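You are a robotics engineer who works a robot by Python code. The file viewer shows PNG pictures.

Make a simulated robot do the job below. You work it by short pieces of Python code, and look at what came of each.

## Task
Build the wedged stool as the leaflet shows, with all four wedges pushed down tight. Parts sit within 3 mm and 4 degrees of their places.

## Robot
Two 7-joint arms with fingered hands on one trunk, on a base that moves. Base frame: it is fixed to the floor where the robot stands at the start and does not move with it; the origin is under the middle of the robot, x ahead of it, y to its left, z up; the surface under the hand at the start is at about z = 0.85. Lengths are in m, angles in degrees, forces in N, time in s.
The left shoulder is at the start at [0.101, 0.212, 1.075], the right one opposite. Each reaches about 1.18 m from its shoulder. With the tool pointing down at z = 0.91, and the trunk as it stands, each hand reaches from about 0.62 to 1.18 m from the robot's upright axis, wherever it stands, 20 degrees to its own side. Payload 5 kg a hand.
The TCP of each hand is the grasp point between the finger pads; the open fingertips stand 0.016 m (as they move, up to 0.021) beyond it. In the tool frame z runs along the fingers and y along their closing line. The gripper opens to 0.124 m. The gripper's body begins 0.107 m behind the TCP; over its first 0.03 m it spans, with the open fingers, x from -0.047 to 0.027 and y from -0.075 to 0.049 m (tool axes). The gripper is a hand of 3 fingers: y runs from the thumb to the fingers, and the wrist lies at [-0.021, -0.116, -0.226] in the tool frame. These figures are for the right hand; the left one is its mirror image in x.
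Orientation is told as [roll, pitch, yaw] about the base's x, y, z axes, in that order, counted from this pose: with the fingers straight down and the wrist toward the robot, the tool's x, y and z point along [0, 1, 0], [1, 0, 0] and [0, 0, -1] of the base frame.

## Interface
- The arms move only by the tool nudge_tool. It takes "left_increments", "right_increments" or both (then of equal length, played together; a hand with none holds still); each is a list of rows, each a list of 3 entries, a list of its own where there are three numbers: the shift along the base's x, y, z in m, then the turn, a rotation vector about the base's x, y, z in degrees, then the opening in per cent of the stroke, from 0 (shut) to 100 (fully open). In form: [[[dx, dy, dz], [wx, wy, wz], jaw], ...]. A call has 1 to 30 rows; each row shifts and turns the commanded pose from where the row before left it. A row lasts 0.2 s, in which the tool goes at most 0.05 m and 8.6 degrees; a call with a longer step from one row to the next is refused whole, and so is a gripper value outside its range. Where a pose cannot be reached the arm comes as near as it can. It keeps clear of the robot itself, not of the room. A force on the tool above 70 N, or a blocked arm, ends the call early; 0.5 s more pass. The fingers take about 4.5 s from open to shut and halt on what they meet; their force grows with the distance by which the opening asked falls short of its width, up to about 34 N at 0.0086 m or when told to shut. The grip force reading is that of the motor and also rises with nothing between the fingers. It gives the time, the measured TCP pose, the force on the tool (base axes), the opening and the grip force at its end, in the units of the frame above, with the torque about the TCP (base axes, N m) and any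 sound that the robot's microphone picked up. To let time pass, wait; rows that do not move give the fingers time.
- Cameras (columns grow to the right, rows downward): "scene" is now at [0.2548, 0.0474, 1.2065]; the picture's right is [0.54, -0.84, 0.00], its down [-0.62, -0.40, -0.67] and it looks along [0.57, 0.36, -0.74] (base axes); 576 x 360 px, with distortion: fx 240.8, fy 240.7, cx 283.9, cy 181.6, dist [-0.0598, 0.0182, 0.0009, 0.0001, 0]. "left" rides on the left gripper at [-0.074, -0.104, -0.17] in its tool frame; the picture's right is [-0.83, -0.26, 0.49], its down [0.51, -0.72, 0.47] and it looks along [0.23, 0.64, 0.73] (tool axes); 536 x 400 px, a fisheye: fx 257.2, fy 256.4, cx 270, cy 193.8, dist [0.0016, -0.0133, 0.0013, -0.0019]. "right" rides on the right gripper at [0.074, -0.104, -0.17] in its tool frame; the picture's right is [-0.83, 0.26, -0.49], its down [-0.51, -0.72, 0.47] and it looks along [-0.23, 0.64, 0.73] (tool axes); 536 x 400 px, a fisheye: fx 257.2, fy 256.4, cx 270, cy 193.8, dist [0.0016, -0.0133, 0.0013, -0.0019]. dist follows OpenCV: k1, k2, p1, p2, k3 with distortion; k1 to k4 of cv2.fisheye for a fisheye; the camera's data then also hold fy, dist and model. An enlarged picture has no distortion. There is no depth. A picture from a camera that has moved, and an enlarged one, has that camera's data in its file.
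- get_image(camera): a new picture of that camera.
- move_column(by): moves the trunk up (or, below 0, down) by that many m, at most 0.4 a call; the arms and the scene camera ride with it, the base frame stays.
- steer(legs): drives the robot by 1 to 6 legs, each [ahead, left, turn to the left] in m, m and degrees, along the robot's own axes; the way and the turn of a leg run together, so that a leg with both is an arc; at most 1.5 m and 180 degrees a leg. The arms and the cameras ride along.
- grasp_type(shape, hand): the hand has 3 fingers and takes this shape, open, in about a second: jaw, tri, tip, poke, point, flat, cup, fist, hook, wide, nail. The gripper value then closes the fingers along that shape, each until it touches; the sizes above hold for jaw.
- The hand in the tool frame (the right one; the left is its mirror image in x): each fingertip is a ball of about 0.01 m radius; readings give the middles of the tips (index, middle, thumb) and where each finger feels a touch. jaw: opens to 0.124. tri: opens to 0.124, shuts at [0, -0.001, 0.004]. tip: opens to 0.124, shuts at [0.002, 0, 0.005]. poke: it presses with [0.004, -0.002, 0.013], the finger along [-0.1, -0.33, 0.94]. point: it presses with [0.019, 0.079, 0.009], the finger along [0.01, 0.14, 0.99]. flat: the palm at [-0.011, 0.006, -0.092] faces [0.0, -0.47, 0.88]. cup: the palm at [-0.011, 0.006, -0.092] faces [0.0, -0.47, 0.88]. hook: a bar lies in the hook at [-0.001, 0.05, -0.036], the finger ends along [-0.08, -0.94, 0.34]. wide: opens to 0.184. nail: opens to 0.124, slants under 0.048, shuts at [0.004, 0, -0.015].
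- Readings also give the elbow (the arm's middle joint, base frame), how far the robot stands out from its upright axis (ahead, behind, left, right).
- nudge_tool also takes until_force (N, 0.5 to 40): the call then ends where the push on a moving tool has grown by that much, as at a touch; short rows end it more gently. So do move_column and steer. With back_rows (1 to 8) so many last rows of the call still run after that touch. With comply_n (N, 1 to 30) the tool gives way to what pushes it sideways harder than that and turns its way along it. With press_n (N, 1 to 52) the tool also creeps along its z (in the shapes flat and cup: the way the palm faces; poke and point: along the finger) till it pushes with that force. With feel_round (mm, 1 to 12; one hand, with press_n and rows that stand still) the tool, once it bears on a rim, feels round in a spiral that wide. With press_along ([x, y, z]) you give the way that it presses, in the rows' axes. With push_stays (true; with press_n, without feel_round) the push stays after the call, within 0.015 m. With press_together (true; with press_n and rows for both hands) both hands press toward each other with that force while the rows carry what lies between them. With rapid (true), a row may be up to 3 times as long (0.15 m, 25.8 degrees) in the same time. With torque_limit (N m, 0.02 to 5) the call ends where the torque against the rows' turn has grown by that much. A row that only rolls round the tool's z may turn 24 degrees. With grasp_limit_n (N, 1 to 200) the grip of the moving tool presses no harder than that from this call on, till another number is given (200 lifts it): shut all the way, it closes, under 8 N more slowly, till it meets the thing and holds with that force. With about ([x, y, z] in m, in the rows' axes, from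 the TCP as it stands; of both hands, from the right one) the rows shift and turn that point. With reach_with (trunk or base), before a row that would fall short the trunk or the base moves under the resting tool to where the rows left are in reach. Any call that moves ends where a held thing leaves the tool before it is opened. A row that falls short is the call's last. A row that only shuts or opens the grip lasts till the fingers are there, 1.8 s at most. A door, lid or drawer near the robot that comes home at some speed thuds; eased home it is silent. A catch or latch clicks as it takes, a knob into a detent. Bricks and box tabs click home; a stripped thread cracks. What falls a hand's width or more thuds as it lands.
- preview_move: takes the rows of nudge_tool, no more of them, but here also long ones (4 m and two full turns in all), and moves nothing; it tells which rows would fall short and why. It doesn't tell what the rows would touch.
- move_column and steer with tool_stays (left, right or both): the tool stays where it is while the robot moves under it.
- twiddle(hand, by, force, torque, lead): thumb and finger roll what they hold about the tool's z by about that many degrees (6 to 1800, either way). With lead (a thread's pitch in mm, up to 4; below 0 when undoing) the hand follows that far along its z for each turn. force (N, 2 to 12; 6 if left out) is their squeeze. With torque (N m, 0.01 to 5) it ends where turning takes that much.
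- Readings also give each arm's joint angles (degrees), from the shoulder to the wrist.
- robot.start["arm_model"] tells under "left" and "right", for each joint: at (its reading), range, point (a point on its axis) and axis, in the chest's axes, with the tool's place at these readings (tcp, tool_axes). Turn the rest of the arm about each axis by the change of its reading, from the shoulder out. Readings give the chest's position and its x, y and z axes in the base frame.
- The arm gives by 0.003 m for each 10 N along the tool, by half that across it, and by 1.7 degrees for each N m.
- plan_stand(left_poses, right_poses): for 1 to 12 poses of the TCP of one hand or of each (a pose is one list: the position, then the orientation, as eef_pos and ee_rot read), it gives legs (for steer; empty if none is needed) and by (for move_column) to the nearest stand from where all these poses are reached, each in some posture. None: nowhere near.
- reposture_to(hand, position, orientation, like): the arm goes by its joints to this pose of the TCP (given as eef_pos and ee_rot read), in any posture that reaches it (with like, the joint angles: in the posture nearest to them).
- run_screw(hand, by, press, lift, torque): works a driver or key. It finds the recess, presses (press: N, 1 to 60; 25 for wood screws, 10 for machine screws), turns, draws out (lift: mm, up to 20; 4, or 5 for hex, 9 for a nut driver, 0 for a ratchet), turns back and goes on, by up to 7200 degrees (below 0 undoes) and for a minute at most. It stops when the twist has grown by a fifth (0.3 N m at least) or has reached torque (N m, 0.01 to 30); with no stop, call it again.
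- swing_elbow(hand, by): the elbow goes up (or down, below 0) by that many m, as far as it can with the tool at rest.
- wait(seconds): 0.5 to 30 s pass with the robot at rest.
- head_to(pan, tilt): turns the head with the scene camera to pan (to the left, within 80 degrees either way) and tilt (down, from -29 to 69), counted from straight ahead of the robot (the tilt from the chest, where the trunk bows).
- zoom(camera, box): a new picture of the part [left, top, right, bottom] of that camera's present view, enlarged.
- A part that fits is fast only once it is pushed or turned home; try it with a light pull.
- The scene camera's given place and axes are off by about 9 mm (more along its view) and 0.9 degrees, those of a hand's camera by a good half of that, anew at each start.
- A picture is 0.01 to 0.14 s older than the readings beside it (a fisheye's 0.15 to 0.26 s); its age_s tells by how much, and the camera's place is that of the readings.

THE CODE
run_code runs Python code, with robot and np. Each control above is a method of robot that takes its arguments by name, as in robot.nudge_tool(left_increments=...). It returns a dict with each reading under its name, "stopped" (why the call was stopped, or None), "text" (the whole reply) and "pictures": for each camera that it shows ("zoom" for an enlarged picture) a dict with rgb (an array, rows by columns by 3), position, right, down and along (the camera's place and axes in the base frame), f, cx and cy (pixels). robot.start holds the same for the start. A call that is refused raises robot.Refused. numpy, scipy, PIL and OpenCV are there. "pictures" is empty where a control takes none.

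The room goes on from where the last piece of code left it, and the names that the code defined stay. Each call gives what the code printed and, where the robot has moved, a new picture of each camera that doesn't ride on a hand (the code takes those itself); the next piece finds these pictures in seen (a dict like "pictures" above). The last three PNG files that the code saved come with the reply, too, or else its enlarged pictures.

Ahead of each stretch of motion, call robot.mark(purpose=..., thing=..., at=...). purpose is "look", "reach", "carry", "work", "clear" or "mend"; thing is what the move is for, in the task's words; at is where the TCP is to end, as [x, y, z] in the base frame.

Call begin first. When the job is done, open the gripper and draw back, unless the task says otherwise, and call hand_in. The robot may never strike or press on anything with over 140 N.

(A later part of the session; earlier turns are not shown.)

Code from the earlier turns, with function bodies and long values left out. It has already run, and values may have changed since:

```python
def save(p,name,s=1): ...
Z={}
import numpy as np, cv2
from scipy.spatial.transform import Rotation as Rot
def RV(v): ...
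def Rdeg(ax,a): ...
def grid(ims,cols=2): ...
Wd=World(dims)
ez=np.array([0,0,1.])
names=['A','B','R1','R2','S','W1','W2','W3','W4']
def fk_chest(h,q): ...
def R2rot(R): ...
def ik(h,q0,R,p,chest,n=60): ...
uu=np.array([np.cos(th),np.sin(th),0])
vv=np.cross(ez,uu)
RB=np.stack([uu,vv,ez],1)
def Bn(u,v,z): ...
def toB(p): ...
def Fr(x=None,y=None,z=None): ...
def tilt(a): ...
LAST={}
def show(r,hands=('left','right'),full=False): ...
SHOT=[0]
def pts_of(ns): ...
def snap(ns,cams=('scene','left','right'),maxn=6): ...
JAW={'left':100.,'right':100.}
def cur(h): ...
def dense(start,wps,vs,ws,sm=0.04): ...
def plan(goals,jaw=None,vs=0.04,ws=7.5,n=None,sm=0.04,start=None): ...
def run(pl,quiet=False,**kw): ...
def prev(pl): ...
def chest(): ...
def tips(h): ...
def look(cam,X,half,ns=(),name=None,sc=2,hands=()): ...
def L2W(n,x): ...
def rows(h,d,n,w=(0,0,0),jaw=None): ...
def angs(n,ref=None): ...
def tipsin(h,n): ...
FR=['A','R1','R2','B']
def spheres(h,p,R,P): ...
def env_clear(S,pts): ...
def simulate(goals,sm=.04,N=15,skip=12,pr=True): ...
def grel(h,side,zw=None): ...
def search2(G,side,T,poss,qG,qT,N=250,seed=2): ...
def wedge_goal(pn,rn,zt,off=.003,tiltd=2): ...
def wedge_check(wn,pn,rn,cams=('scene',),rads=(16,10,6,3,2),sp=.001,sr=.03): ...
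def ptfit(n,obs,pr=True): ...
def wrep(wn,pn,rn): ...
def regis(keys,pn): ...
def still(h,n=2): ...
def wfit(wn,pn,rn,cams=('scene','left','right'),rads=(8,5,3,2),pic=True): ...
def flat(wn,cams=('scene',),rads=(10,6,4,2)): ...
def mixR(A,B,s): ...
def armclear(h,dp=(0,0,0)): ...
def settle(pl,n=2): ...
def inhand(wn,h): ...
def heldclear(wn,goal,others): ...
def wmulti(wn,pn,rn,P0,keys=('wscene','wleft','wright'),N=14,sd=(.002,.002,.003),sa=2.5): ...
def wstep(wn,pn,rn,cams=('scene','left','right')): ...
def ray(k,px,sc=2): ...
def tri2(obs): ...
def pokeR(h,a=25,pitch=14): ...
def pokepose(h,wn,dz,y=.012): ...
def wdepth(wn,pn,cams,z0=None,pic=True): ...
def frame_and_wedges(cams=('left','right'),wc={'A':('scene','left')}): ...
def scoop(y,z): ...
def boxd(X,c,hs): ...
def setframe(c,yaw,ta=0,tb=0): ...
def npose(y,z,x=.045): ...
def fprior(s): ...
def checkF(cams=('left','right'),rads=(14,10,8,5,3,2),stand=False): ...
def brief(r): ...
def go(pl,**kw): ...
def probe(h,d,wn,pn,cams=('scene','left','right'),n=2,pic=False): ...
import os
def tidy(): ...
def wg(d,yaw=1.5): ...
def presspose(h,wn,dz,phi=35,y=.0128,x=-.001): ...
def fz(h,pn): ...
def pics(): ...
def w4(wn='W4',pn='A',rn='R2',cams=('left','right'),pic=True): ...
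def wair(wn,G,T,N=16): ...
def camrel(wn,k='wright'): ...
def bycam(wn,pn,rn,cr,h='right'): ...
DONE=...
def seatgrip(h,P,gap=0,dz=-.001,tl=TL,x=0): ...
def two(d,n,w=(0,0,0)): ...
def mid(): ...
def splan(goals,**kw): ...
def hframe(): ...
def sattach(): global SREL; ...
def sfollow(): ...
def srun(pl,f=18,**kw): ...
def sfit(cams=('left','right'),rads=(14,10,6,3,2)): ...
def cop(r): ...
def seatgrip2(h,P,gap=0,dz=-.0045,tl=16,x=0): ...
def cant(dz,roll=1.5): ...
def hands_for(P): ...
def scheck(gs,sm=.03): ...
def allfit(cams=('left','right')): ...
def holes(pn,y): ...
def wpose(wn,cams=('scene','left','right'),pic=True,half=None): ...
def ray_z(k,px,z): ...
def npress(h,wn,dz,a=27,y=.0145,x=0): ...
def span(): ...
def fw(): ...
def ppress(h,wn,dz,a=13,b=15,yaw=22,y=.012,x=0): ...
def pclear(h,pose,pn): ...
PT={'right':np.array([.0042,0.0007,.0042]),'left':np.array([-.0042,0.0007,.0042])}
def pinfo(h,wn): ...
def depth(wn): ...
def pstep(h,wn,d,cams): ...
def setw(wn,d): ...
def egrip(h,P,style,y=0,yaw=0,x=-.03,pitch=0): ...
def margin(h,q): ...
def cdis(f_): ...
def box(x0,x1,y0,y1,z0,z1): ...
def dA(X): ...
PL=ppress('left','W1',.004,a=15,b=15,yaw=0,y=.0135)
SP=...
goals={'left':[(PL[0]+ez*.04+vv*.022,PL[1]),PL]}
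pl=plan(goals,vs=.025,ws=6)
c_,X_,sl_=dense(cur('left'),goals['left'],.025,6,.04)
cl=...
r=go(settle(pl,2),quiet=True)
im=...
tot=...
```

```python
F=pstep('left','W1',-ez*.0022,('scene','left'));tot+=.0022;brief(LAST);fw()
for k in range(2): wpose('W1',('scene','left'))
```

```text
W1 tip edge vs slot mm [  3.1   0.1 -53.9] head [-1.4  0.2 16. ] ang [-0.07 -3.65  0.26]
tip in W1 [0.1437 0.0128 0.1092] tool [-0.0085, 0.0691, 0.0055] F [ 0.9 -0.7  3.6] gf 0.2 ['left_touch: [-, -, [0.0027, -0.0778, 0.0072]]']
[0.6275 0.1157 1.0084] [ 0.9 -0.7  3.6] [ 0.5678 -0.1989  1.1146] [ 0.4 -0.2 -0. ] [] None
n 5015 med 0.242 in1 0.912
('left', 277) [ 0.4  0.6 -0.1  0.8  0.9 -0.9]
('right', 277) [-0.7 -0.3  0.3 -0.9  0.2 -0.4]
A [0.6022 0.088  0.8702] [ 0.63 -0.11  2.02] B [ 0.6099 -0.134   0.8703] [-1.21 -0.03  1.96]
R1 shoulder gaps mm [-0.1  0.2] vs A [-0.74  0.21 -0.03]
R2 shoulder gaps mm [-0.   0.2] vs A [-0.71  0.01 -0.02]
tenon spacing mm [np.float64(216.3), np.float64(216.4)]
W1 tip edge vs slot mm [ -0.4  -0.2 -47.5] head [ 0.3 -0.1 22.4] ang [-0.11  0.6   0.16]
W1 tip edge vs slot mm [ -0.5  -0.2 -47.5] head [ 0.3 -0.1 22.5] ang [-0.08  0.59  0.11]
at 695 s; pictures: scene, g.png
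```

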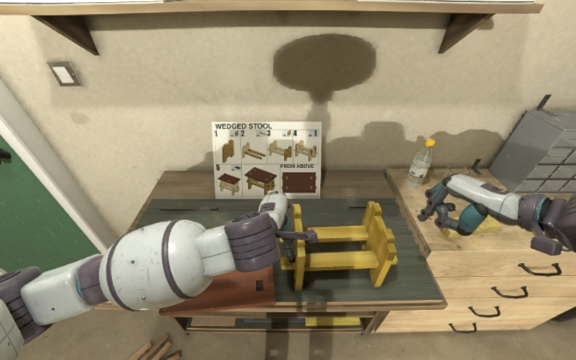

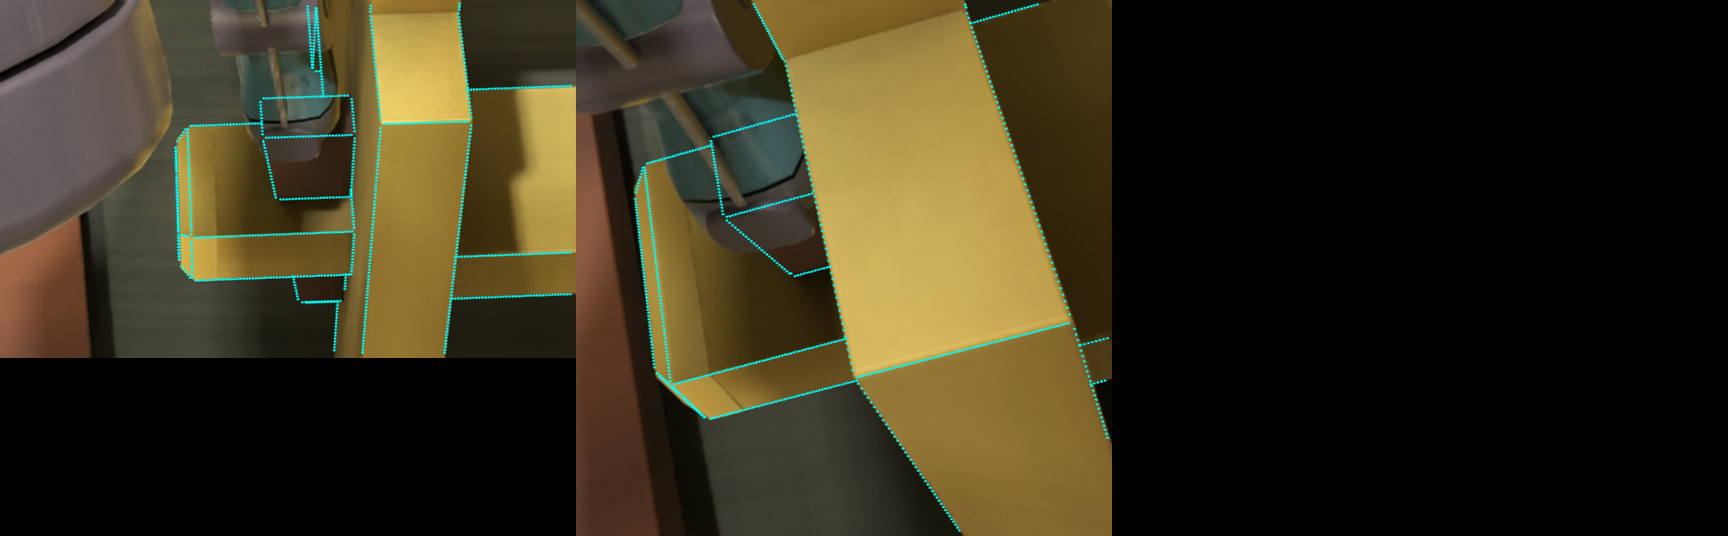

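```python
print(LAST['left_fingertips'],np.round(tipsin('left','W1')[2],4))
im=[]
for k in range(2): im+=wpose('W2',('right',),pic=False,half={'right':24})+wpose('W3',('right',),pic=False,half={'right':24})
save(grid(im[:2],2),'g.png');fw()
```

```text
[[-0.0085, 0.0691, 0.0055], [0.0153, 0.0705, 0.0048], [0.0002, -0.0753, -0.0001]] [-0.0016  0.0144  0.0788]
W2 tip edge vs slot mm [  0.4  -0.1 -50.1] head [-0.3  0.  19.9] ang [-0.1  -0.56 -0.04]
W3 tip edge vs slot mm [  0.2  -0.4 -50.2] head [ 0.5 -0.4 19.8] ang [-0.02  0.24 -0.05]
W2 tip edge vs slot mm [  0.5  -0.1 -50. ] head [-0.2  0.  20. ] ang [-0.09 -0.55 -0.04]
W3 tip edge vs slot mm [  0.2  -0.4 -50.2] head [ 0.5 -0.4 19.8] ang [-0.02  0.23 -0.06]
n 5033 med 0.237 in1 0.923
('left', 284) [ 0.4  0.5 -0.1  0.6  0.8 -0.9]
('right', 284) [-0.7 -0.3  0.3 -0.9  0.2 -0.3]
A [0.6022 0.088  0.8702] [ 0.63 -0.11  2.03] B [ 0.61   -0.134   0.8703] [-1.2  -0.03  1.96]
R1 shoulder gaps mm [-0.1  0.2] vs A [-0.74  0.2  -0.03]
R2 shoulder gaps mm [-0.   0.2] vs A [-0.7   0.01 -0.03]
tenon spacing mm [np.float64(216.3), np.float64(216.4)]
at 695 s; pictures: g.png
```

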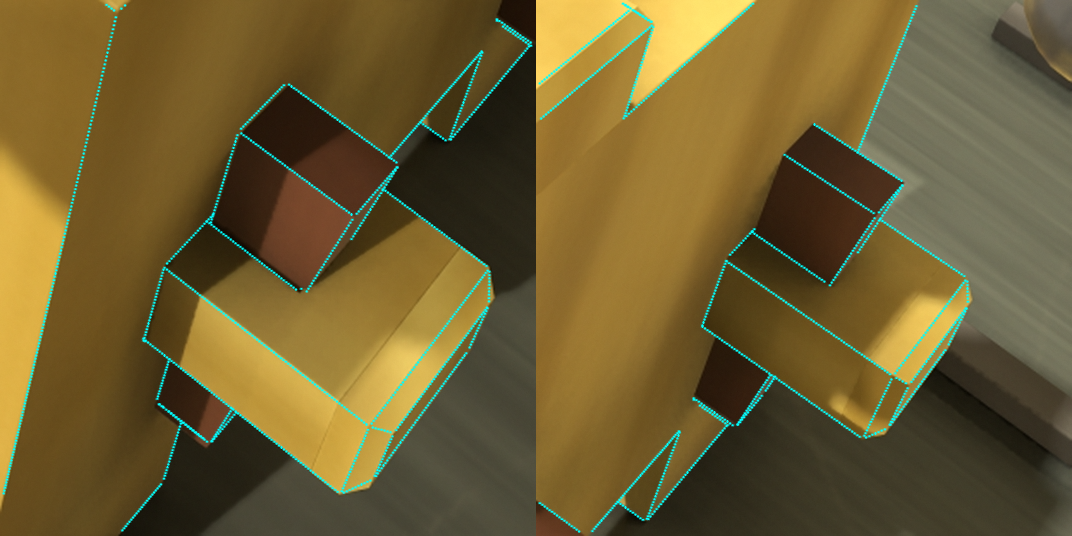

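```python
r=go(settle(rows('left',-ez*.003+uu*.002+vv*.0005,2),3),quiet=True);tot+=.003;brief(r);fw()
for k in range(2): wpose('W1',('scene','left'))
pinfo('left','W1');print(LAST['left_fingertips'],np.round(tipsin('left','W1')[2],4))
```

```text
[0.6287 0.1172 1.0076] [ 0.5 -0.2  6.4] [ 0.5673 -0.1989  1.1147] [ 0.1  0.2 -0.1] [] None
n 5044 med 0.244 in1 0.924
('left', 285) [ 0.4 -0.3  0.   2.1  2.  -0.2]
('right', 285) [-0.6 -0.6  0.4 -0.7  0.3 -0.6]
A [0.6022 0.088  0.8702] [ 0.62 -0.11  2.03] B [ 0.61   -0.1339  0.8703] [-1.22 -0.04  1.95]
R1 shoulder gaps mm [-0.   0.1] vs A [-0.71  0.26 -0.02]
R2 shoulder gaps mm [0.  0.2] vs A [-0.69  0.07 -0.01]
tenon spacing mm [np.float64(216.3), np.float64(216.4)]
W1 tip edge vs slot mm [ -0.6  -0.2 -47.2] head [ 0.1 -0.1 22.8] ang [-0.08  0.61  0.05]
W1 tip edge vs slot mm [  0.4  -0.2 -46.4] head [-0.3 -0.  23.6] ang [-0.11 -0.61  0.08]
tip in W1 [0.1419 0.0158 0.1078] tool [-0.0085, 0.0691, 0.0055] F [ 0.5 -0.2  6.4] gf 0.0 ['left_touch: [-, -, [0.0019, -0.0796, 0.0071]]']
[[-0.0085, 0.0691, 0.0055], [0.0153, 0.0705, 0.0048], [-0.0009, -0.0771, -0.001]] [-0.0016  0.0147  0.0781]
at 697 s; pictures: scene, g.png
```

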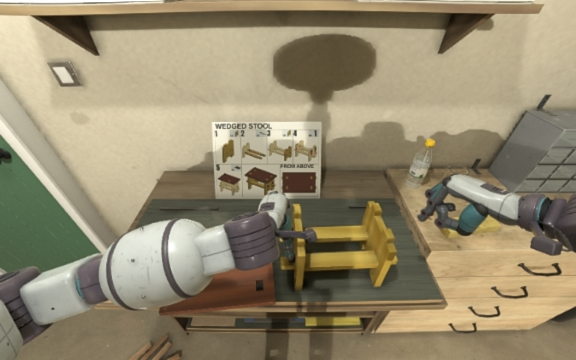

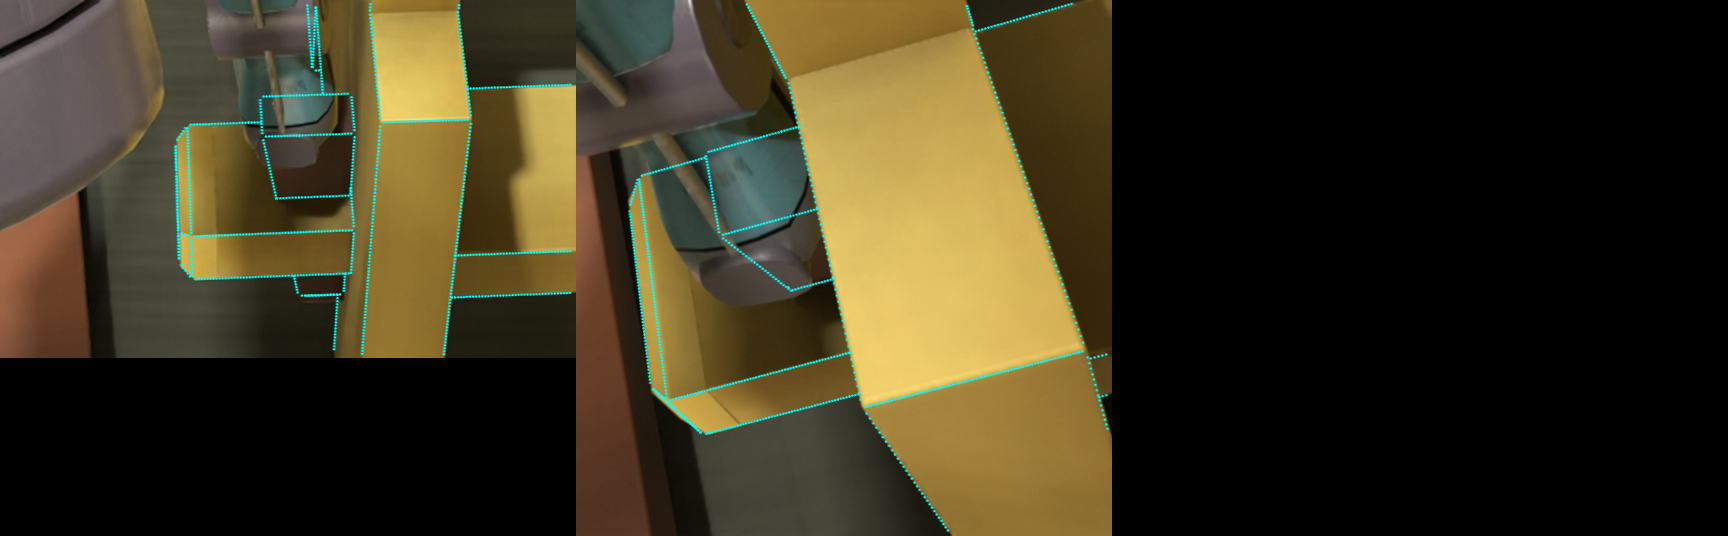

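```python
setw('W1',47.3)
p,R=cur('left');g1=(p+ez*.02+vv*.008,R);g2=(p+ez*.04+vv*.09-uu*.02,R)
robot.mark(purpose='clear',thing='wedge',at=g2[0].tolist())
r=go(settle(plan({'left':[g1,g2]},vs=.025),1),quiet=True);fw()
im=wpose('W4',('scene','left'),pic=False)+wpose('W1',('scene','left'),pic=False)
save(grid(im,4),'g.png')
Ppick=(RB@Rdeg(ez,2),Bn(.48,.30,.879));Pput=(RB@Rdeg(ez,2),Bn(.606,-.022,1.08))
for du in (-.12,-.16,-.2):
    Rc,pc=chest();ch=(Rc,pc+uu*du);print('du',du)
    q=[70,47,-105,119,-5,-73,-71]
    for P_,pt in ((Ppick,0),(Pput,5)):
        p,R=egrip('left',P_,'sup',x=-.015,pitch=pt);q,e,PP=ik('left',q,R,p,ch,30);print('  L',np.round(q),round(e,4),np.round(toB(PP[3]),2))
    q=LAST['right_joint angles']
    for X_,yw in (((.675,.315,.887),30),((.58,.305,.887),30),((.603,.088,1.07),20),((.61,-.133,1.07),10)):
        q,e,PP=ik('right',q,Rdeg(ez,yw)@tilt(0),Bn(*X_),ch,30);print('  R',np.round(q),round(e,4),np.round(toB(PP[3]),2))
```

```text
n 5703 med 0.248 in1 0.915
('left', 288) [ 0.1 -0.1  0.9  3.6 -1.2  0.2]
('right', 288) [-0.5 -0.8  0.4  0.3 -0.1 -1. ]
A [0.6023 0.0879 0.8702] [ 0.52 -0.11  2.1 ] B [ 0.6102 -0.1338  0.8702] [-1.06 -0.13  1.88]
R1 shoulder gaps mm [0.  0.1] vs A [-0.56  0.06 -0.1 ]
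R2 shoulder gaps mm [0.1 0.4] vs A [-0.56  0.01 -0.1 ]
tenon spacing mm [np.float64(216.7), np.float64(217.1)]
W4 tip edge vs slot mm [ -0.5  -0.3 -48. ] head [ 0.6 -0.4 21.9] ang [ 0.02  0.85 -0.54]
W1 tip edge vs slot mm [ -0.5  -0.1 -47. ] head [ 0.1 -0.3 23. ] ang [ 0.14  0.54 -0.06]
du -0.12
  L [  59.   52. -101.  128.  -14.  -79.  -79.] 0.0 [0.18 0.69 1.14]
  L [  74.   11.  -88.  110.    5. -101.  -91.] 0.0 [0.37 0.39 1.14]
  R [ 83.  11. -94.  78.  45. -52.  52.] 0.0 [ 0.4  -0.15  1.21]
  R [ 79.  17. -93.  95.  36. -61.  60.] 0.0 [ 0.38 -0.2   1.18]
  R [ 90.  41. -84. 113.  51. -69.  57.] 0.0 [ 0.33 -0.38  1.29]
  R [ 87.  62. -82. 114.  56. -62.  49.] 0.0 [ 0.2  -0.5   1.31]
du -0.16
  L [  62.   51. -100.  124.  -11.  -76.  -79.] 0.0 [0.16 0.68 1.15]
  L [ 77.  11. -88. 106.   8. -96. -90.] 0.0 [0.34 0.39 1.17]
  R [ 84.   9. -94.  71.  49. -49.  46.] 0.0 [ 0.37 -0.13  1.22]
  R [ 80.  15. -93.  89.  39. -58.  57.] 0.0 [ 0.35 -0.18  1.19]
  R [ 91.  39. -85. 107.  53. -67.  53.] 0.0 [ 0.3  -0.37  1.29]
  R [ 88.  59. -82. 108.  57. -61.  46.] 0.0 [ 0.18 -0.48  1.31]
du -0.2
  L [  64.   49. -100.  120.   -8.  -73.  -80.] 0.0 [0.14 0.67 1.15]
  L [ 79.  11. -89. 101.  10. -91. -90.] 0.0 [0.31 0.39 1.18]
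  R [ 84.   6. -94.  62.  55. -46.  40.] 0.0 [ 0.33 -0.11  1.22]
  R [ 81.  13. -93.  82.  43. -54.  52.] 0.0 [ 0.31 -0.17  1.2 ]
  R [ 91.  37. -85. 100.  55. -64.  49.] 0.0 [ 0.27 -0.35  1.3 ]
  R [ 89.  55. -82. 102.  59. -60.  42.] 0.0 [ 0.17 -0.47  1.31]
at 698 s; pictures: scene
```

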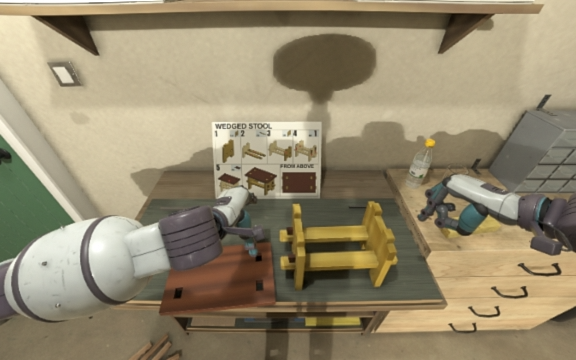

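```python
robot.mark(purpose='reach',thing='seat',at=Bn(.455,.30,.885).tolist())
r=robot.steer(legs=[[-.14,0,0]]);show(r);print(r['robot x, y, heading'],toB(np.array(r['chest position'])),r['chest axes'])
fw()
V=snap(['S'],('scene',),4);Wd.fit([(V,names)],[('obj','S',(0,1,5))],rads=(12,8,5,3,2));print(toB(Wd.obj['S'][1]),angs('S'))
save(grid([Wd.draw(p,['S'],1) for p in V],2),'g.png')
```

```text
left uvz [0.468  0.2068 1.0446] rot [-15.3, -14.8, 18.4] F [ 0.9  0.2 -1.3] M [-0.04  0.03  0.  ] gap 0.1227 gf 0.0 q [58.0, 52.2, -65.7, 138.1, 14.7, -79.6, 87.1] elb [0.17 0.69 1.16]
right uvz [ 0.4265 -0.1989  1.1159] rot [13.8, -21.5, 31.5] F [-0.2 -0.1  0.5] M [ 0.01  0.06 -0.01] gap 0.0 gf 0.1 q [83.7, 96.0, -87.5, 133.6, 63.3, -19.0, 35.0] elb [-0.08 -0.57  1.37]
[-0.1196, 0.0961, 12.7] [-0.0908  0.1196  1.3669] [[0.9579, 0.2111, -0.1943], [-0.2152, 0.9766, 0.0], [0.1897, 0.0418, 0.9809]]
n 4365 med 0.264 in1 0.918
('left', 291) [ 0.1 -0.2 -2.1  2.3 -1.3  0.8]
('right', 291) [-0.5  0.3 -2.7  1.   0.8 -0.6]
A [0.6026 0.0882 0.8702] [ 0.51 -0.09  2.09] B [ 0.6104 -0.1336  0.8701] [-1.05 -0.05  1.9 ]
R1 shoulder gaps mm [0.  0.2] vs A [-0.52 -0.06 -0.05]
R2 shoulder gaps mm [0.1 0.4] vs A [-0.51 -0.11 -0.1 ]
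tenon spacing mm [np.float64(216.9), np.float64(217.2)]
n 236 med 0.231 in1 0.983
[0.5581 0.3062 0.879 ] [0.   0.   6.02]
at 700 s; pictures: scene, g.png
```

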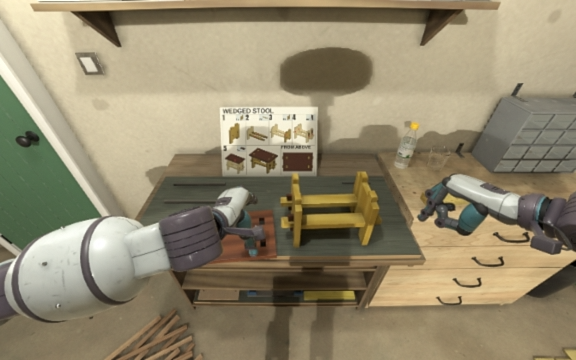

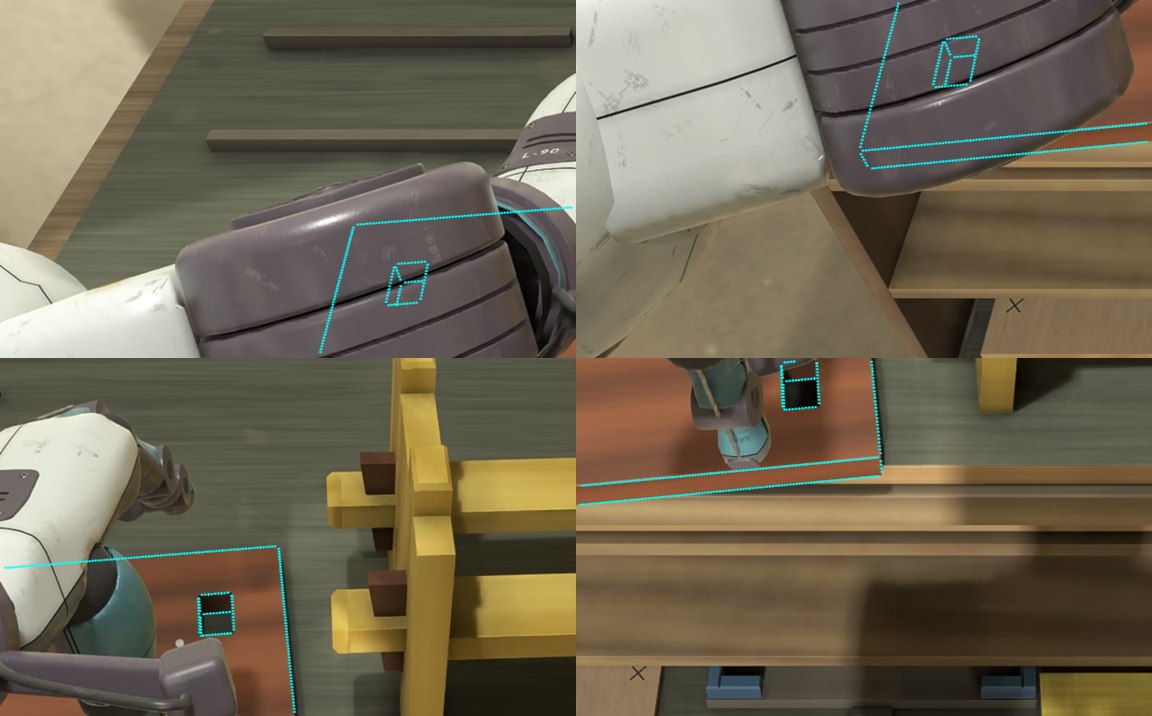

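```python
ims=[]
for c,hf in (('scene',20),('left',40)):
    im=look(c,Bn(.48,.13,.85),hf,name='d'+c,sc=2);p=Z['d'+c]
    for X_,col in (((.485,.12,.87),(255,0,0)),((.485,.12,.85),(0,255,0)),((.475,.12,.85),(0,0,255)),((.465,.12,.85),(255,255,0))):
        a=(Wd.proj(p,Bn(*X_))+.5)*2-.5;cv2.circle(im,(int(a[0]),int(a[1])),3,col,-1)
    ims.append(im)
tidy();save(grid(ims,2),'g.png')
```

```text
at 700 s; pictures: none, as the robot has not moved
```

```python
save(grid(ims,2),'edge.png')
```

```text
at 700 s; pictures: none, as the robot has not moved
```

```python
save(cv2.resize(grid(ims,2),None,fx=.75,fy=.75,interpolation=cv2.INTER_AREA),'edge.png')
```

```text
at 700 s; pictures: edge.png
```

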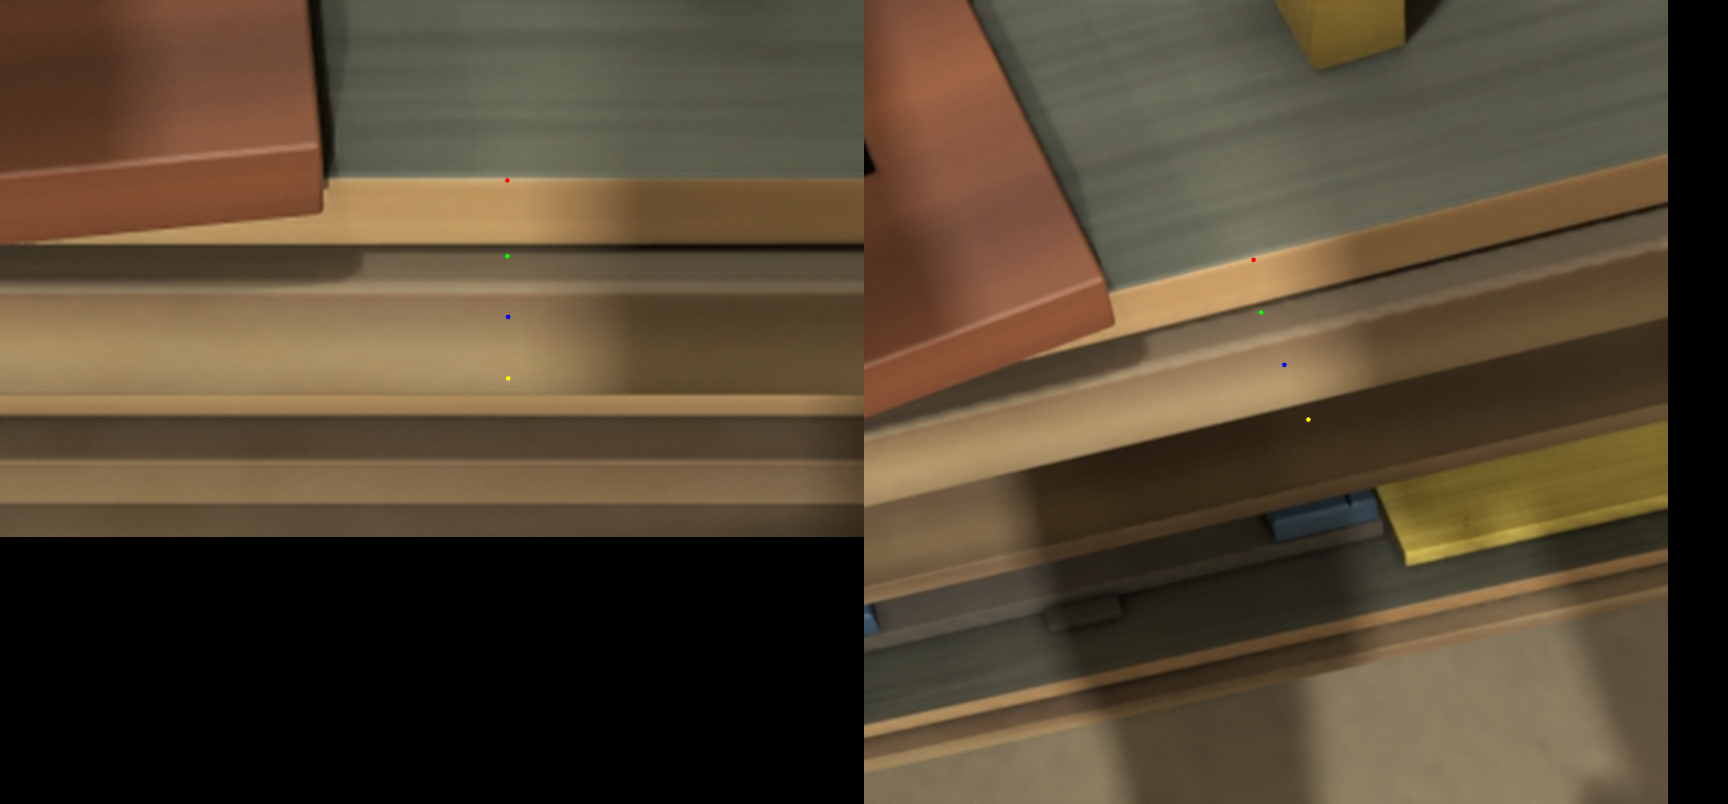

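```python
Rsup=Fr(y=-ez,z=uu)
Lpre=(Bn(.415,.308,.886),Rsup)
q0=np.array(LAST['left_joint angles']);q1,e,_=ik('left',[62,51,-95,124,-11,-76,-79],Rsup,Lpre[0],chest(),40);print(np.round(q1),e)
def jpath(h,q0,q1,goal,n=8):
    Rc,pc=chest();W=[]
    for s in np.linspace(0,1,n+1):
        R,p,_,_=fk_chest(h,q0+(q1-q0)*s);W.append((Rc@p+pc,Rot.from_matrix(Rc@R).as_matrix()))
    d0=cur(h)[0]-W[0][0];return [(w[0]+d0*(1-i/n),w[1]) for i,w in enumerate(W)][1:-1]+[goal]
WL=jpath('left',q0,q1,Lpre)
for w in WL: print(np.round(toB(w[0]),3),np.round(R2rot(w[1])))
print('direct angle',np.degrees(Rot.from_matrix(Rsup@cur('left')[1].T).magnitude()))
Rpush=Rdeg(ez,25)@tilt(0)
Rgoal=(Bn(.672,.306,.8835)-Rpush@PT['right'],Rpush)
WR=[(Bn(.50,.0,1.125),mixR(cur('right')[1],Rpush,.3)),(Bn(.60,.2,1.10),mixR(cur('right')[1],Rpush,.7)),(Rgoal[0]+ez*.06,Rpush)]
simulate({'left':WL,'right':WR},N=30);simulate({'left':[Lpre],'right':WR},N=30);simulate({'left':[Lpre],'right':WR+[Rgoal]},N=30)
for W in (WL,[Lpre]): prev(plan({'left':W,'right':WR},ws=7))
```

```text
[ 50.  55. -93. 131. -17. -77. -84.] 3.5781102193371906e-16
[0.459 0.23  1.006] [  5. -16.  -0.]
[0.452 0.256 0.974] [ 25. -11. -18.]
[0.447 0.281 0.95 ] [ 41.   0. -33.]
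[0.443 0.302 0.933] [ 55.  15. -45.]
[0.44  0.316 0.921] [ 65.  32. -55.]
[0.435 0.321 0.911] [ 74.  51. -63.]
[0.428 0.318 0.9  ] [ 82.  70. -70.]
solution.py:74: UserWarning: Gimbal lock detected. Setting third angle to zero since it is not possible to uniquely determine all angles.
[0.415 0.308 0.886] [168.  90.   0.]
direct angle 167.02090205435746
L err 0.000 fingers 0.107 arm 0.135 table 0.105 leaflet 0.409 | R err 0.000 fingers 0.036 arm 0.051 table 0.156 leaflet 0.214 | hands 0.184 {'left': [84, 46, -133, 131, -12, -83, -60], 'right': [87, 13, -93, 80, 47, -57, 55]}
L err 0.000 fingers 0.107 arm 0.165 table 0.118 leaflet 0.415 | R err 0.000 fingers 0.036 arm 0.051 table 0.156 leaflet 0.214 | hands 0.194 {'left': [-15, -11, -1, 131, -3, -52, 172], 'right': [87, 13, -93, 80, 47, -57, 55]}
L err 0.000 fingers 0.107 arm 0.165 table 0.118 leaflet 0.415 | R err 0.000 fingers 0.036 arm 0.004 table 0.096 leaflet 0.184 | hands 0.171 {'left': [-15, -11, -1, 131, -3, -52, 172], 'right': [83, 11, -95, 77, 44, -53, 56]}
30 rows: every row is in reach
left fingertips at the last pose, as now bent (base frame): [[0.343, 0.399, 0.818], [0.348, 0.376, 0.816], [0.341, 0.39, 0.959]]
right fingertips at the last pose, as now bent (base frame): [[0.589, 0.444, 0.943], [0.596, 0.426, 1.004], [0.582, 0.442, 0.997]]
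26 rows: left hand would fall short: row 24, 25 (row 24: the arm would meet the robot's body; short by 0.008 m and 7.0 degrees; another posture of the arm reaches the last pose; with reach_with the robot looks for a place from which the rows are in reach)
left fingertips at the last pose, as now bent (base frame): [[0.342, 0.398, 0.818], [0.347, 0.375, 0.816], [0.34, 0.389, 0.959]]
right fingertips at the last pose, as now bent (base frame): [[0.59, 0.444, 0.943], [0.597, 0.427, 1.004], [0.583, 0.443, 0.997]]
at 700 s; pictures: scene
```

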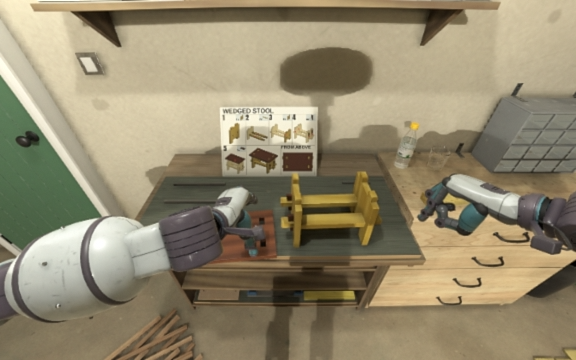

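```python
fp=pts_of(FR)[::2]
def Rp_(a,b,yw): return Rdeg(uu,a)@Rdeg(ez,yw)@Rdeg(vv,-b)@Fr(y=uu,z=-ez)
for a_ in (0,-15):
  for b_ in (-10,0,15,25):
    for yw in (-25,0,20):
        R=Rp_(a_,b_,yw);p=Bn(.672,.306,.8835)-R@PT['right'];o=[]
        for q0_ in ([83,11,-95,77,44,-53,56],[65,8,-70,77,25,-53,56]):
            q,e,P_=ik('right',q0_,R,p,chest(),8);S_=spheres('right',p,R,P_);ec=env_clear(S_,fp);o+=[round(e,3),round(ec[0][12:].min(),3),round(P_[3][2],2)]
        print(a_,b_,yw,[float(x) for x in o],np.round(q).astype(int).tolist())
```

```text
0 -10 -25 [0.0, 0.027, 1.19, 0.0, 0.007, 1.11] [67, -2, -64, 65, 21, -92, 80]
0 -10 0 [0.0, 0.015, 1.21, 0.0, -0.009, 1.12] [70, 3, -70, 69, 31, -80, 60]
0 -10 20 [0.0, 0.016, 1.23, 0.0, -0.015, 1.15] [73, 6, -75, 69, 42, -70, 42]
0 0 -25 [0.0, 0.03, 1.18, 0.0, 0.016, 1.09] [64, -2, -66, 70, 10, -93, 83]
0 0 0 [0.0, 0.008, 1.2, 0.0, -0.01, 1.1] [67, 5, -71, 76, 20, -78, 66]
0 0 20 [0.0, 0.004, 1.21, 0.0, -0.019, 1.12] [70, 10, -75, 77, 31, -65, 48]
0 15 -25 [0.0, 0.031, 1.16, 0.0, 0.041, 1.06] [61, -2, -70, 73, -7, -93, 87]
0 15 0 [0.0, 0.001, 1.17, 0.0, 0.001, 1.07] [62, 7, -73, 82, 1, -75, 73]
0 15 20 [0.0, -0.005, 1.18, 0.0, -0.015, 1.08] [64, 13, -74, 85, 12, -58, 58]
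0 25 -25 [0.0, 0.037, 1.14, 0.0, 0.063, 1.05] [59, -3, -72, 73, -18, -94, 89]
0 25 0 [0.0, 0.001, 1.15, 0.0, 0.023, 1.04] [58, 8, -73, 84, -13, -73, 77]
0 25 20 [0.0, -0.011, 1.15, 0.0, 0.001, 1.06] [59, 15, -73, 88, -3, -53, 64]
-15 -10 -25 [0.0, 0.063, 1.21, 0.0, 0.05, 1.13] [70, -9, -69, 55, 16, -99, 77]
-15 -10 0 [0.0, 0.054, 1.23, 0.0, 0.028, 1.15] [73, -4, -75, 60, 27, -88, 57]
-15 -10 20 [0.0, 0.052, 1.24, 0.0, 0.022, 1.17] [77, -1, -79, 61, 38, -80, 40]
-15 0 -25 [0.0, 0.063, 1.2, 0.0, 0.053, 1.12] [68, -8, -72, 60, 6, -99, 79]
-15 0 0 [0.0, 0.045, 1.22, 0.0, 0.02, 1.13] [71, -1, -76, 68, 17, -87, 61]
-15 0 20 [0.0, 0.032, 1.23, 0.0, 0.007, 1.15] [74, 3, -79, 71, 29, -76, 45]
-15 15 -25 [0.0, 0.064, 1.18, 0.0, 0.066, 1.09] [64, -8, -76, 64, -9, -99, 81]
-15 15 0 [0.0, 0.031, 1.2, 0.0, 0.021, 1.09] [66, 2, -79, 77, 1, -84, 66]
-15 15 20 [0.0, 0.011, 1.21, 0.0, -0.009, 1.11] [69, 9, -80, 81, 13, -69, 52]
-15 25 -25 [0.0, 0.066, 1.16, 0.0, 0.08, 1.07] [62, -7, -79, 64, -20, -98, 83]
-15 25 0 [0.0, 0.022, 1.18, 0.0, 0.03, 1.07] [63, 4, -80, 80, -11, -81, 70]
-15 25 20 [0.0, -0.001, 1.19, 0.0, -0.004, 1.09] [65, 11, -80, 85, 1, -64, 57]
at 700 s; pictures: none, as the robot has not moved
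```

```python
Rpush=Rp_(-13,0,-18);Rgoal=(Bn(.672,.306,.8838)-Rpush@PT['right'],Rpush)
WR=[(Bn(.49,.0,1.125),mixR(cur('right')[1],Rpush,.35)),(Bn(.59,.2,1.10),mixR(cur('right')[1],Rpush,.7)),(Rgoal[0]+ez*.035,Rpush)]
WL=[(w[0]-uu*.045*np.sin(np.pi*(i+1)/8),w[1]) for i,w in enumerate(jpath('left',q0,q1,Lpre))]
simulate({'left':WL,'right':WR},N=30);simulate({'left':WL,'right':WR+[Rgoal,(Rgoal[0]-uu*.075,Rpush)]},N=30)
jw=lambda e:100-74*min(1,e/.7)
c_,X_,sl_=dense(cur('left'),WL,.04,7,.04);o=[]
for s in np.linspace(0,1,17):
    R=sl_(s).as_matrix();T_=[(X_[int(s*400)]+R@np.array(c))@RB for c in ([0,-.072,.002],[-.009,.071,.004],[.016,.072,.005],[0,0,.005])]
    o.append(round(min(np.hypot(max(.447-t[0],0),max(t[2]-.888,0))-.012 for t in T_),3))
print(o)
pl=plan({'left':WL,'right':WR},ws=7,jaw={'left':jw});prev(pl)
```

```text
L err 0.000 fingers 0.107 arm 0.152 table 0.133 leaflet 0.415 | R err 0.000 fingers 0.041 arm 0.071 table 0.131 leaflet 0.200 | hands 0.170 {'left': [83, 46, -132, 131, -13, -83, -60], 'right': [85, -3, -95, 67, 35, -92, 89]}
L err 0.000 fingers 0.107 arm 0.152 table 0.133 leaflet 0.415 | R err 0.000 fingers 0.041 arm 0.058 table 0.096 leaflet 0.199 | hands 0.104 {'left': [83, 46, -132, 131, -13, -83, -60], 'right': [82, 0, -97, 78, 33, -97, 96]}
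[np.float64(0.132), np.float64(0.118), np.float64(0.101), np.float64(0.086), np.float64(0.073), np.float64(0.06), np.float64(0.04), np.float64(0.022), np.float64(0.01), np.float64(0.008), np.float64(0.0), np.float64(0.005), np.float64(0.008), np.float64(0.011), np.float64(0.013), np.float64(0.015), np.float64(0.015)]
30 rows: every row is in reach
left fingertips at the last pose, as now bent (base frame): [[0.342, 0.399, 0.818], [0.347, 0.376, 0.816], [0.341, 0.39, 0.959]]
right fingertips at the last pose, as now bent (base frame): [[0.59, 0.444, 0.918], [0.581, 0.44, 0.981], [0.582, 0.459, 0.97]]
at 700 s; pictures: scene
```

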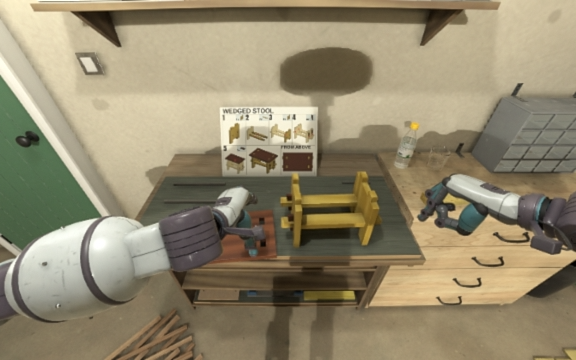

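```python
WL=[(w[0]-uu*.055*np.sin(np.pi*(i+1)/8),w[1]) for i,w in enumerate(jpath('left',q0,q1,Lpre))]
pl=plan({'left':WL,'right':WR},ws=7,jaw={'left':jw})
robot.mark(purpose='reach',thing='seat',at=Lpre[0].tolist())
r=run(pl);print(r['left_fingertips'],r['right_fingertips']);armclear('right');armclear('right',-ez*.035)
for c in ('left','right'):
    p=robot.get_image(camera=c)['pictures'][c];save(cv2.resize(p['rgb'],None,fx=1.6,fy=1.6,interpolation=cv2.INTER_CUBIC),c+'.png')
```

```text
left uvz [0.4139 0.3076 0.887 ] rot [-168.5, 89.9, 23.7] F [ 0.8 -0.1  0.1] M [ 0.   -0.04  0.02] gap 0.033 gf 0.0 q [77.4, 49.7, -124.7, 131.3, -13.9, -81.8, -65.9] elb [0.23 0.68 1.21]
right uvz [0.6695 0.3053 0.9232] rot [-12.0, -3.7, -5.2] F [ 0.1 -0.6  0.4] M [ 0.03  0.03 -0.02] gap 0.0 gf 0.0 q [84.5, -2.8, -94.6, 67.0, 35.0, -91.7, 88.7] elb [ 0.39 -0.03  1.22]
   | left joints allow a turn about the tool's z of: [50.0, -240.0]
   | right joints allow a turn about the tool's z of: [50.0, -140.0]
[[-0.0084, 0.0257, 0.0042], [0.0155, 0.0261, 0.0055], [0.0003, -0.0275, 0.0028]] [[0.0055, 0.0012, 0.0045], [-0.0121, -0.0044, -0.057], [0.008, -0.0053, -0.0497]]
right frame 0.07 table 0.131 leaflet 0.2
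right frame 0.053 table 0.096 leaflet 0.183
at 707 s; pictures: scene, left.png, right.png
```

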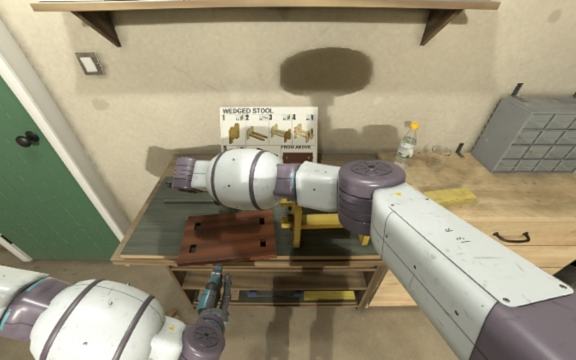

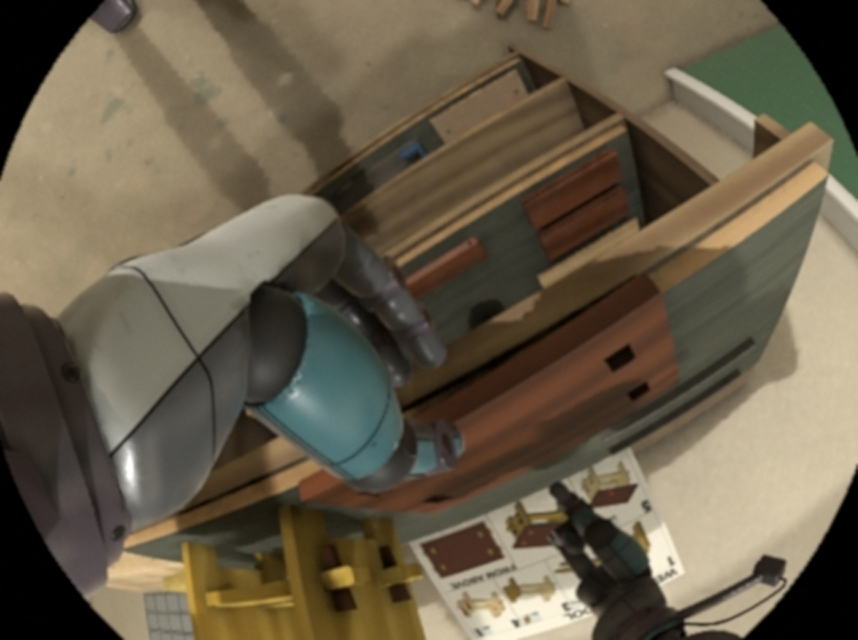

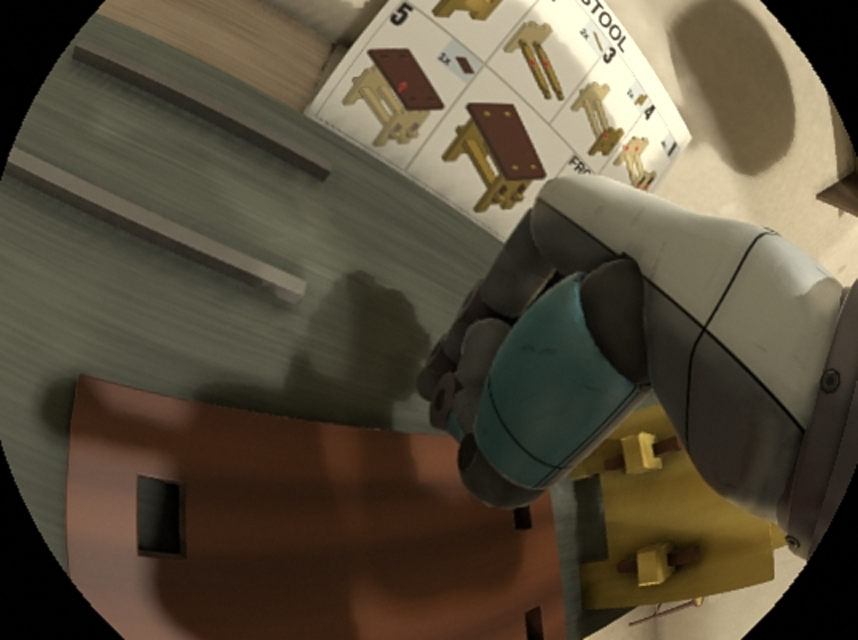

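```python
for f_ in ('left.png','right.png'): os.remove(f_)
def flatfit(rads=(12,8,5,3,2),cams=('left','right'),dof=(0,1,5)):
    V=snap(['S'],('scene',),4);Wd.fit([(V,names)],[('obj','S',dof)],rads=rads);print('seat',toB(Wd.obj['S'][1]),angs('S'))
    SHOT[0]-=1;V2=snap(['S'],cams,maxn=6)
    for c in cams:
        Vc=[p for p in V2 if p['cam']==c];Wd.fit([(Vc,['S'])],[('shot',(c,SHOT[0]))],rads=(14,10,6,4,2),verbose=False)
        R1,o1=Wd.pose(Vc[0]);R0_,o0=Wd.pose({**Vc[0],'shot':-1});T_=(tips(c)-o0)@R0_@R1.T+o1
        print(c,np.round(Wd.shot[(c,SHOT[0])]*1000,1),'tips by joints',np.round(tips(c)@RB,4).tolist(),'seen minus joints mm',np.round((T_[0]-tips(c)[0])@RB*1000,1))
    return V+V2
V=flatfit()
save(cv2.resize(grid([Wd.draw(p,['S'],1) for p in V[:12]],4),None,fx=.7,fy=.7,interpolation=cv2.INTER_AREA),'g.png')
```

```text
n 462 med 0.25 in1 0.926
seat [0.5581 0.3063 0.879 ] [0.   0.   6.06]
left [ 0.8  0.2 -0.7  2.4  4.7 -4.5] tips by joints [[0.4181, 0.316, 0.8613], [0.4194, 0.2921, 0.8609], [0.4166, 0.3073, 0.9145]] seen minus joints mm [0.3 2.  0.7]
right [-0.5 -1.3 -2.2 -1.7 -0.4  0.6] tips by joints [[0.6723, 0.309, 0.9177], [0.6617, 0.3077, 0.9811], [0.667, 0.3251, 0.9697]] seen minus joints mm [-0.4  2.   1.4]
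at 707 s; pictures: g.png
```

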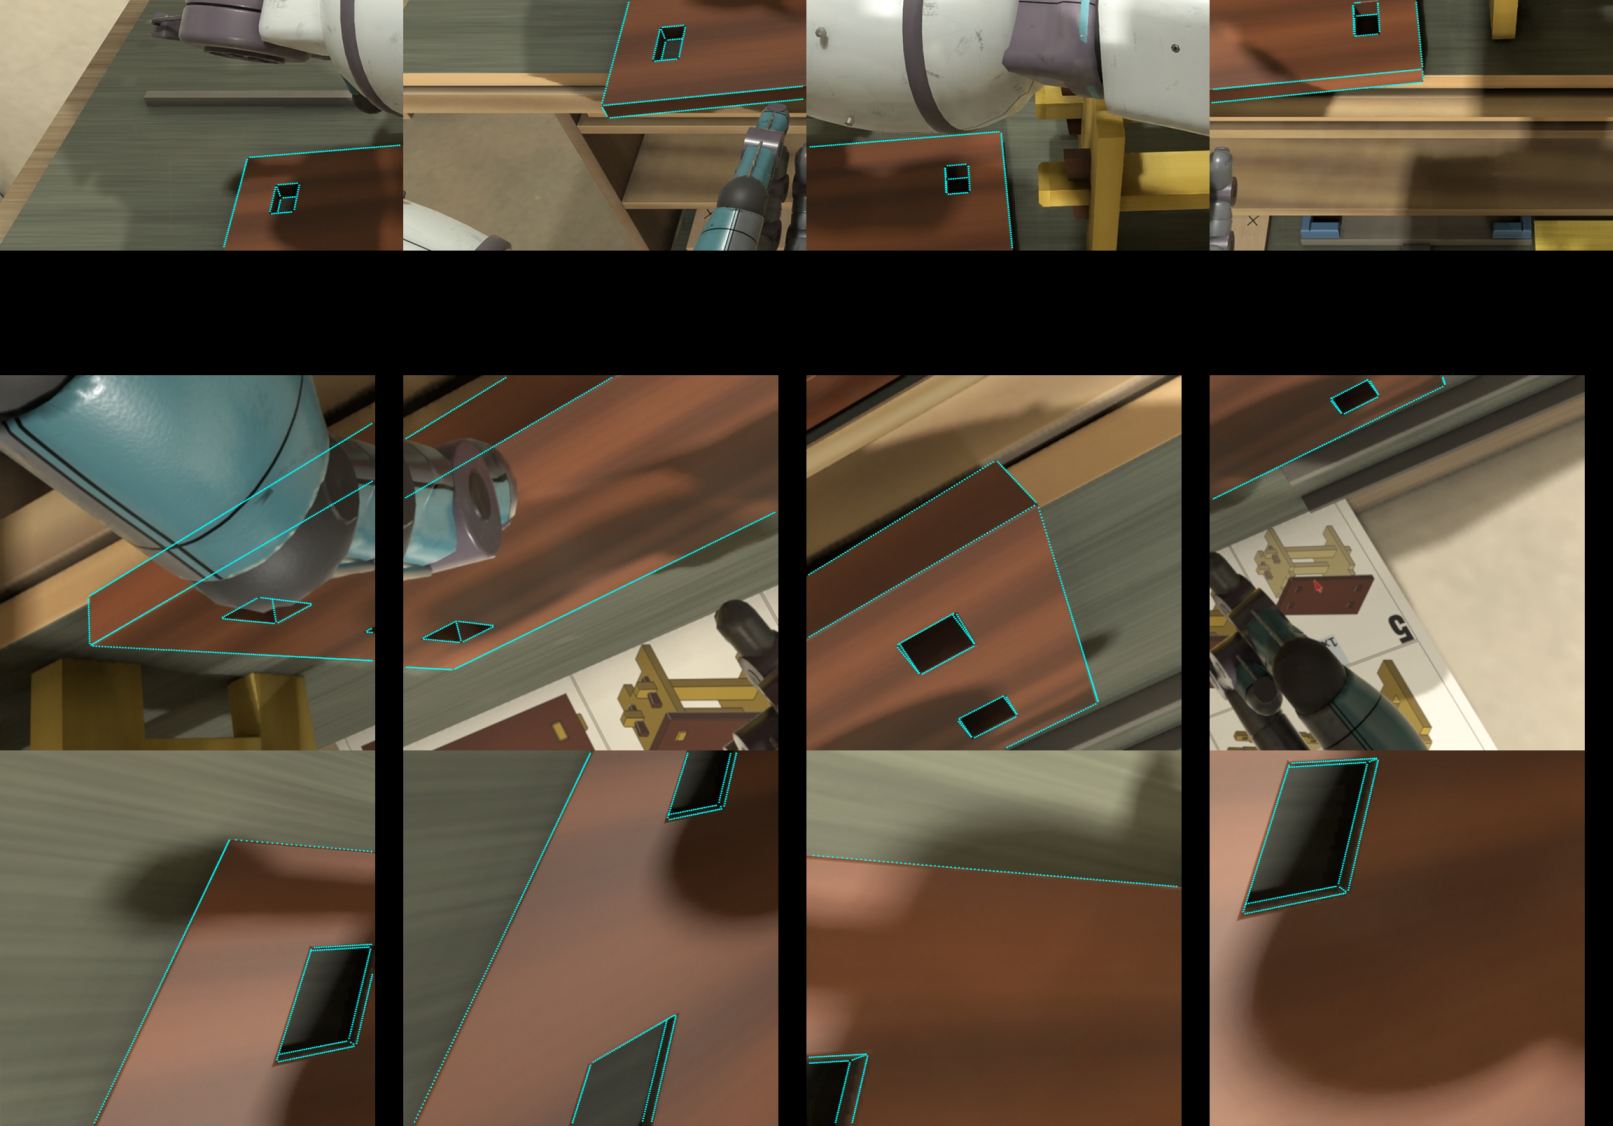

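```python
pl_,Rl=cur('left');pr_,Rr=cur('right')
gl=[(pl_+uu*.015-ez*.005,Rl),(pl_+uu*.044-ez*.005,Rl)]
gr=[(pr_-ez*.028-vv*.004-uu*.001,Rr),(pr_-ez*.0355-vv*.005-uu*.004,Rr)]
r=go(plan({'left':gl,'right':gr},vs=.015),quiet=True)
print(np.round(tips('left')@RB,4),np.round(tips('right')[0]@RB,4),r['left_contact_force'],r['right_contact_force'],r.get('left_touch'),r.get('right_touch'))
assert not r.get('left_touch') and np.linalg.norm(r['right_contact_force'])<4
robot.mark(purpose='work',thing='seat',at=(cur('right')[0]-uu*.073).tolist())
r=go(settle(rows('right',-uu*.045,7),2),quiet=True);brief(r);print(r.get('left_touch'),r.get('right_touch'))
V=snap(['S'],('scene',),4);R0_,t0_=Wd.obj['S'];Wd.obj['S']=(R0_,t0_-uu*.038)
V=flatfit(rads=(24,16,10,5,3,2))
save(grid([Wd.draw(p,['S'],1) for p in V[:6]],3),'g.png')
```

```text
[[0.4626 0.3162 0.8566]
 [0.464  0.2923 0.8562]
 [0.461  0.3075 0.9098]] [0.6684 0.3036 0.8823] [0.3, 0.4, -0.3] [-0.4, 0.5, -0.2] None None
[0.4581 0.3076 0.8821] [-0.  -0.1 -0.3] [0.6198 0.298  0.8863] [ 2.  -0.3 -0. ] [] None
None [[0.0012, -0.0054, 0.0034], None, None]
n 354 med 0.271 in1 0.969
seat [0.5202 0.3074 0.879 ] [0.  0.  3.7]
left [-0.7  1.2 -0.5  2.3  2.3  0.4] tips by joints [[0.4623, 0.316, 0.8564], [0.4636, 0.2921, 0.856], [0.4609, 0.3073, 0.9096]] seen minus joints mm [-0.1 -0.4  0.7]
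right [-1.5 -0.  -0.5 -0.3 -1.2  1.4] tips by joints [[0.6231, 0.3007, 0.8811], [0.6118, 0.3006, 0.9441], [0.6187, 0.3173, 0.9329]] seen minus joints mm [-0.3  1.6 -0.9]
at 711 s; pictures: scene, g.png
```

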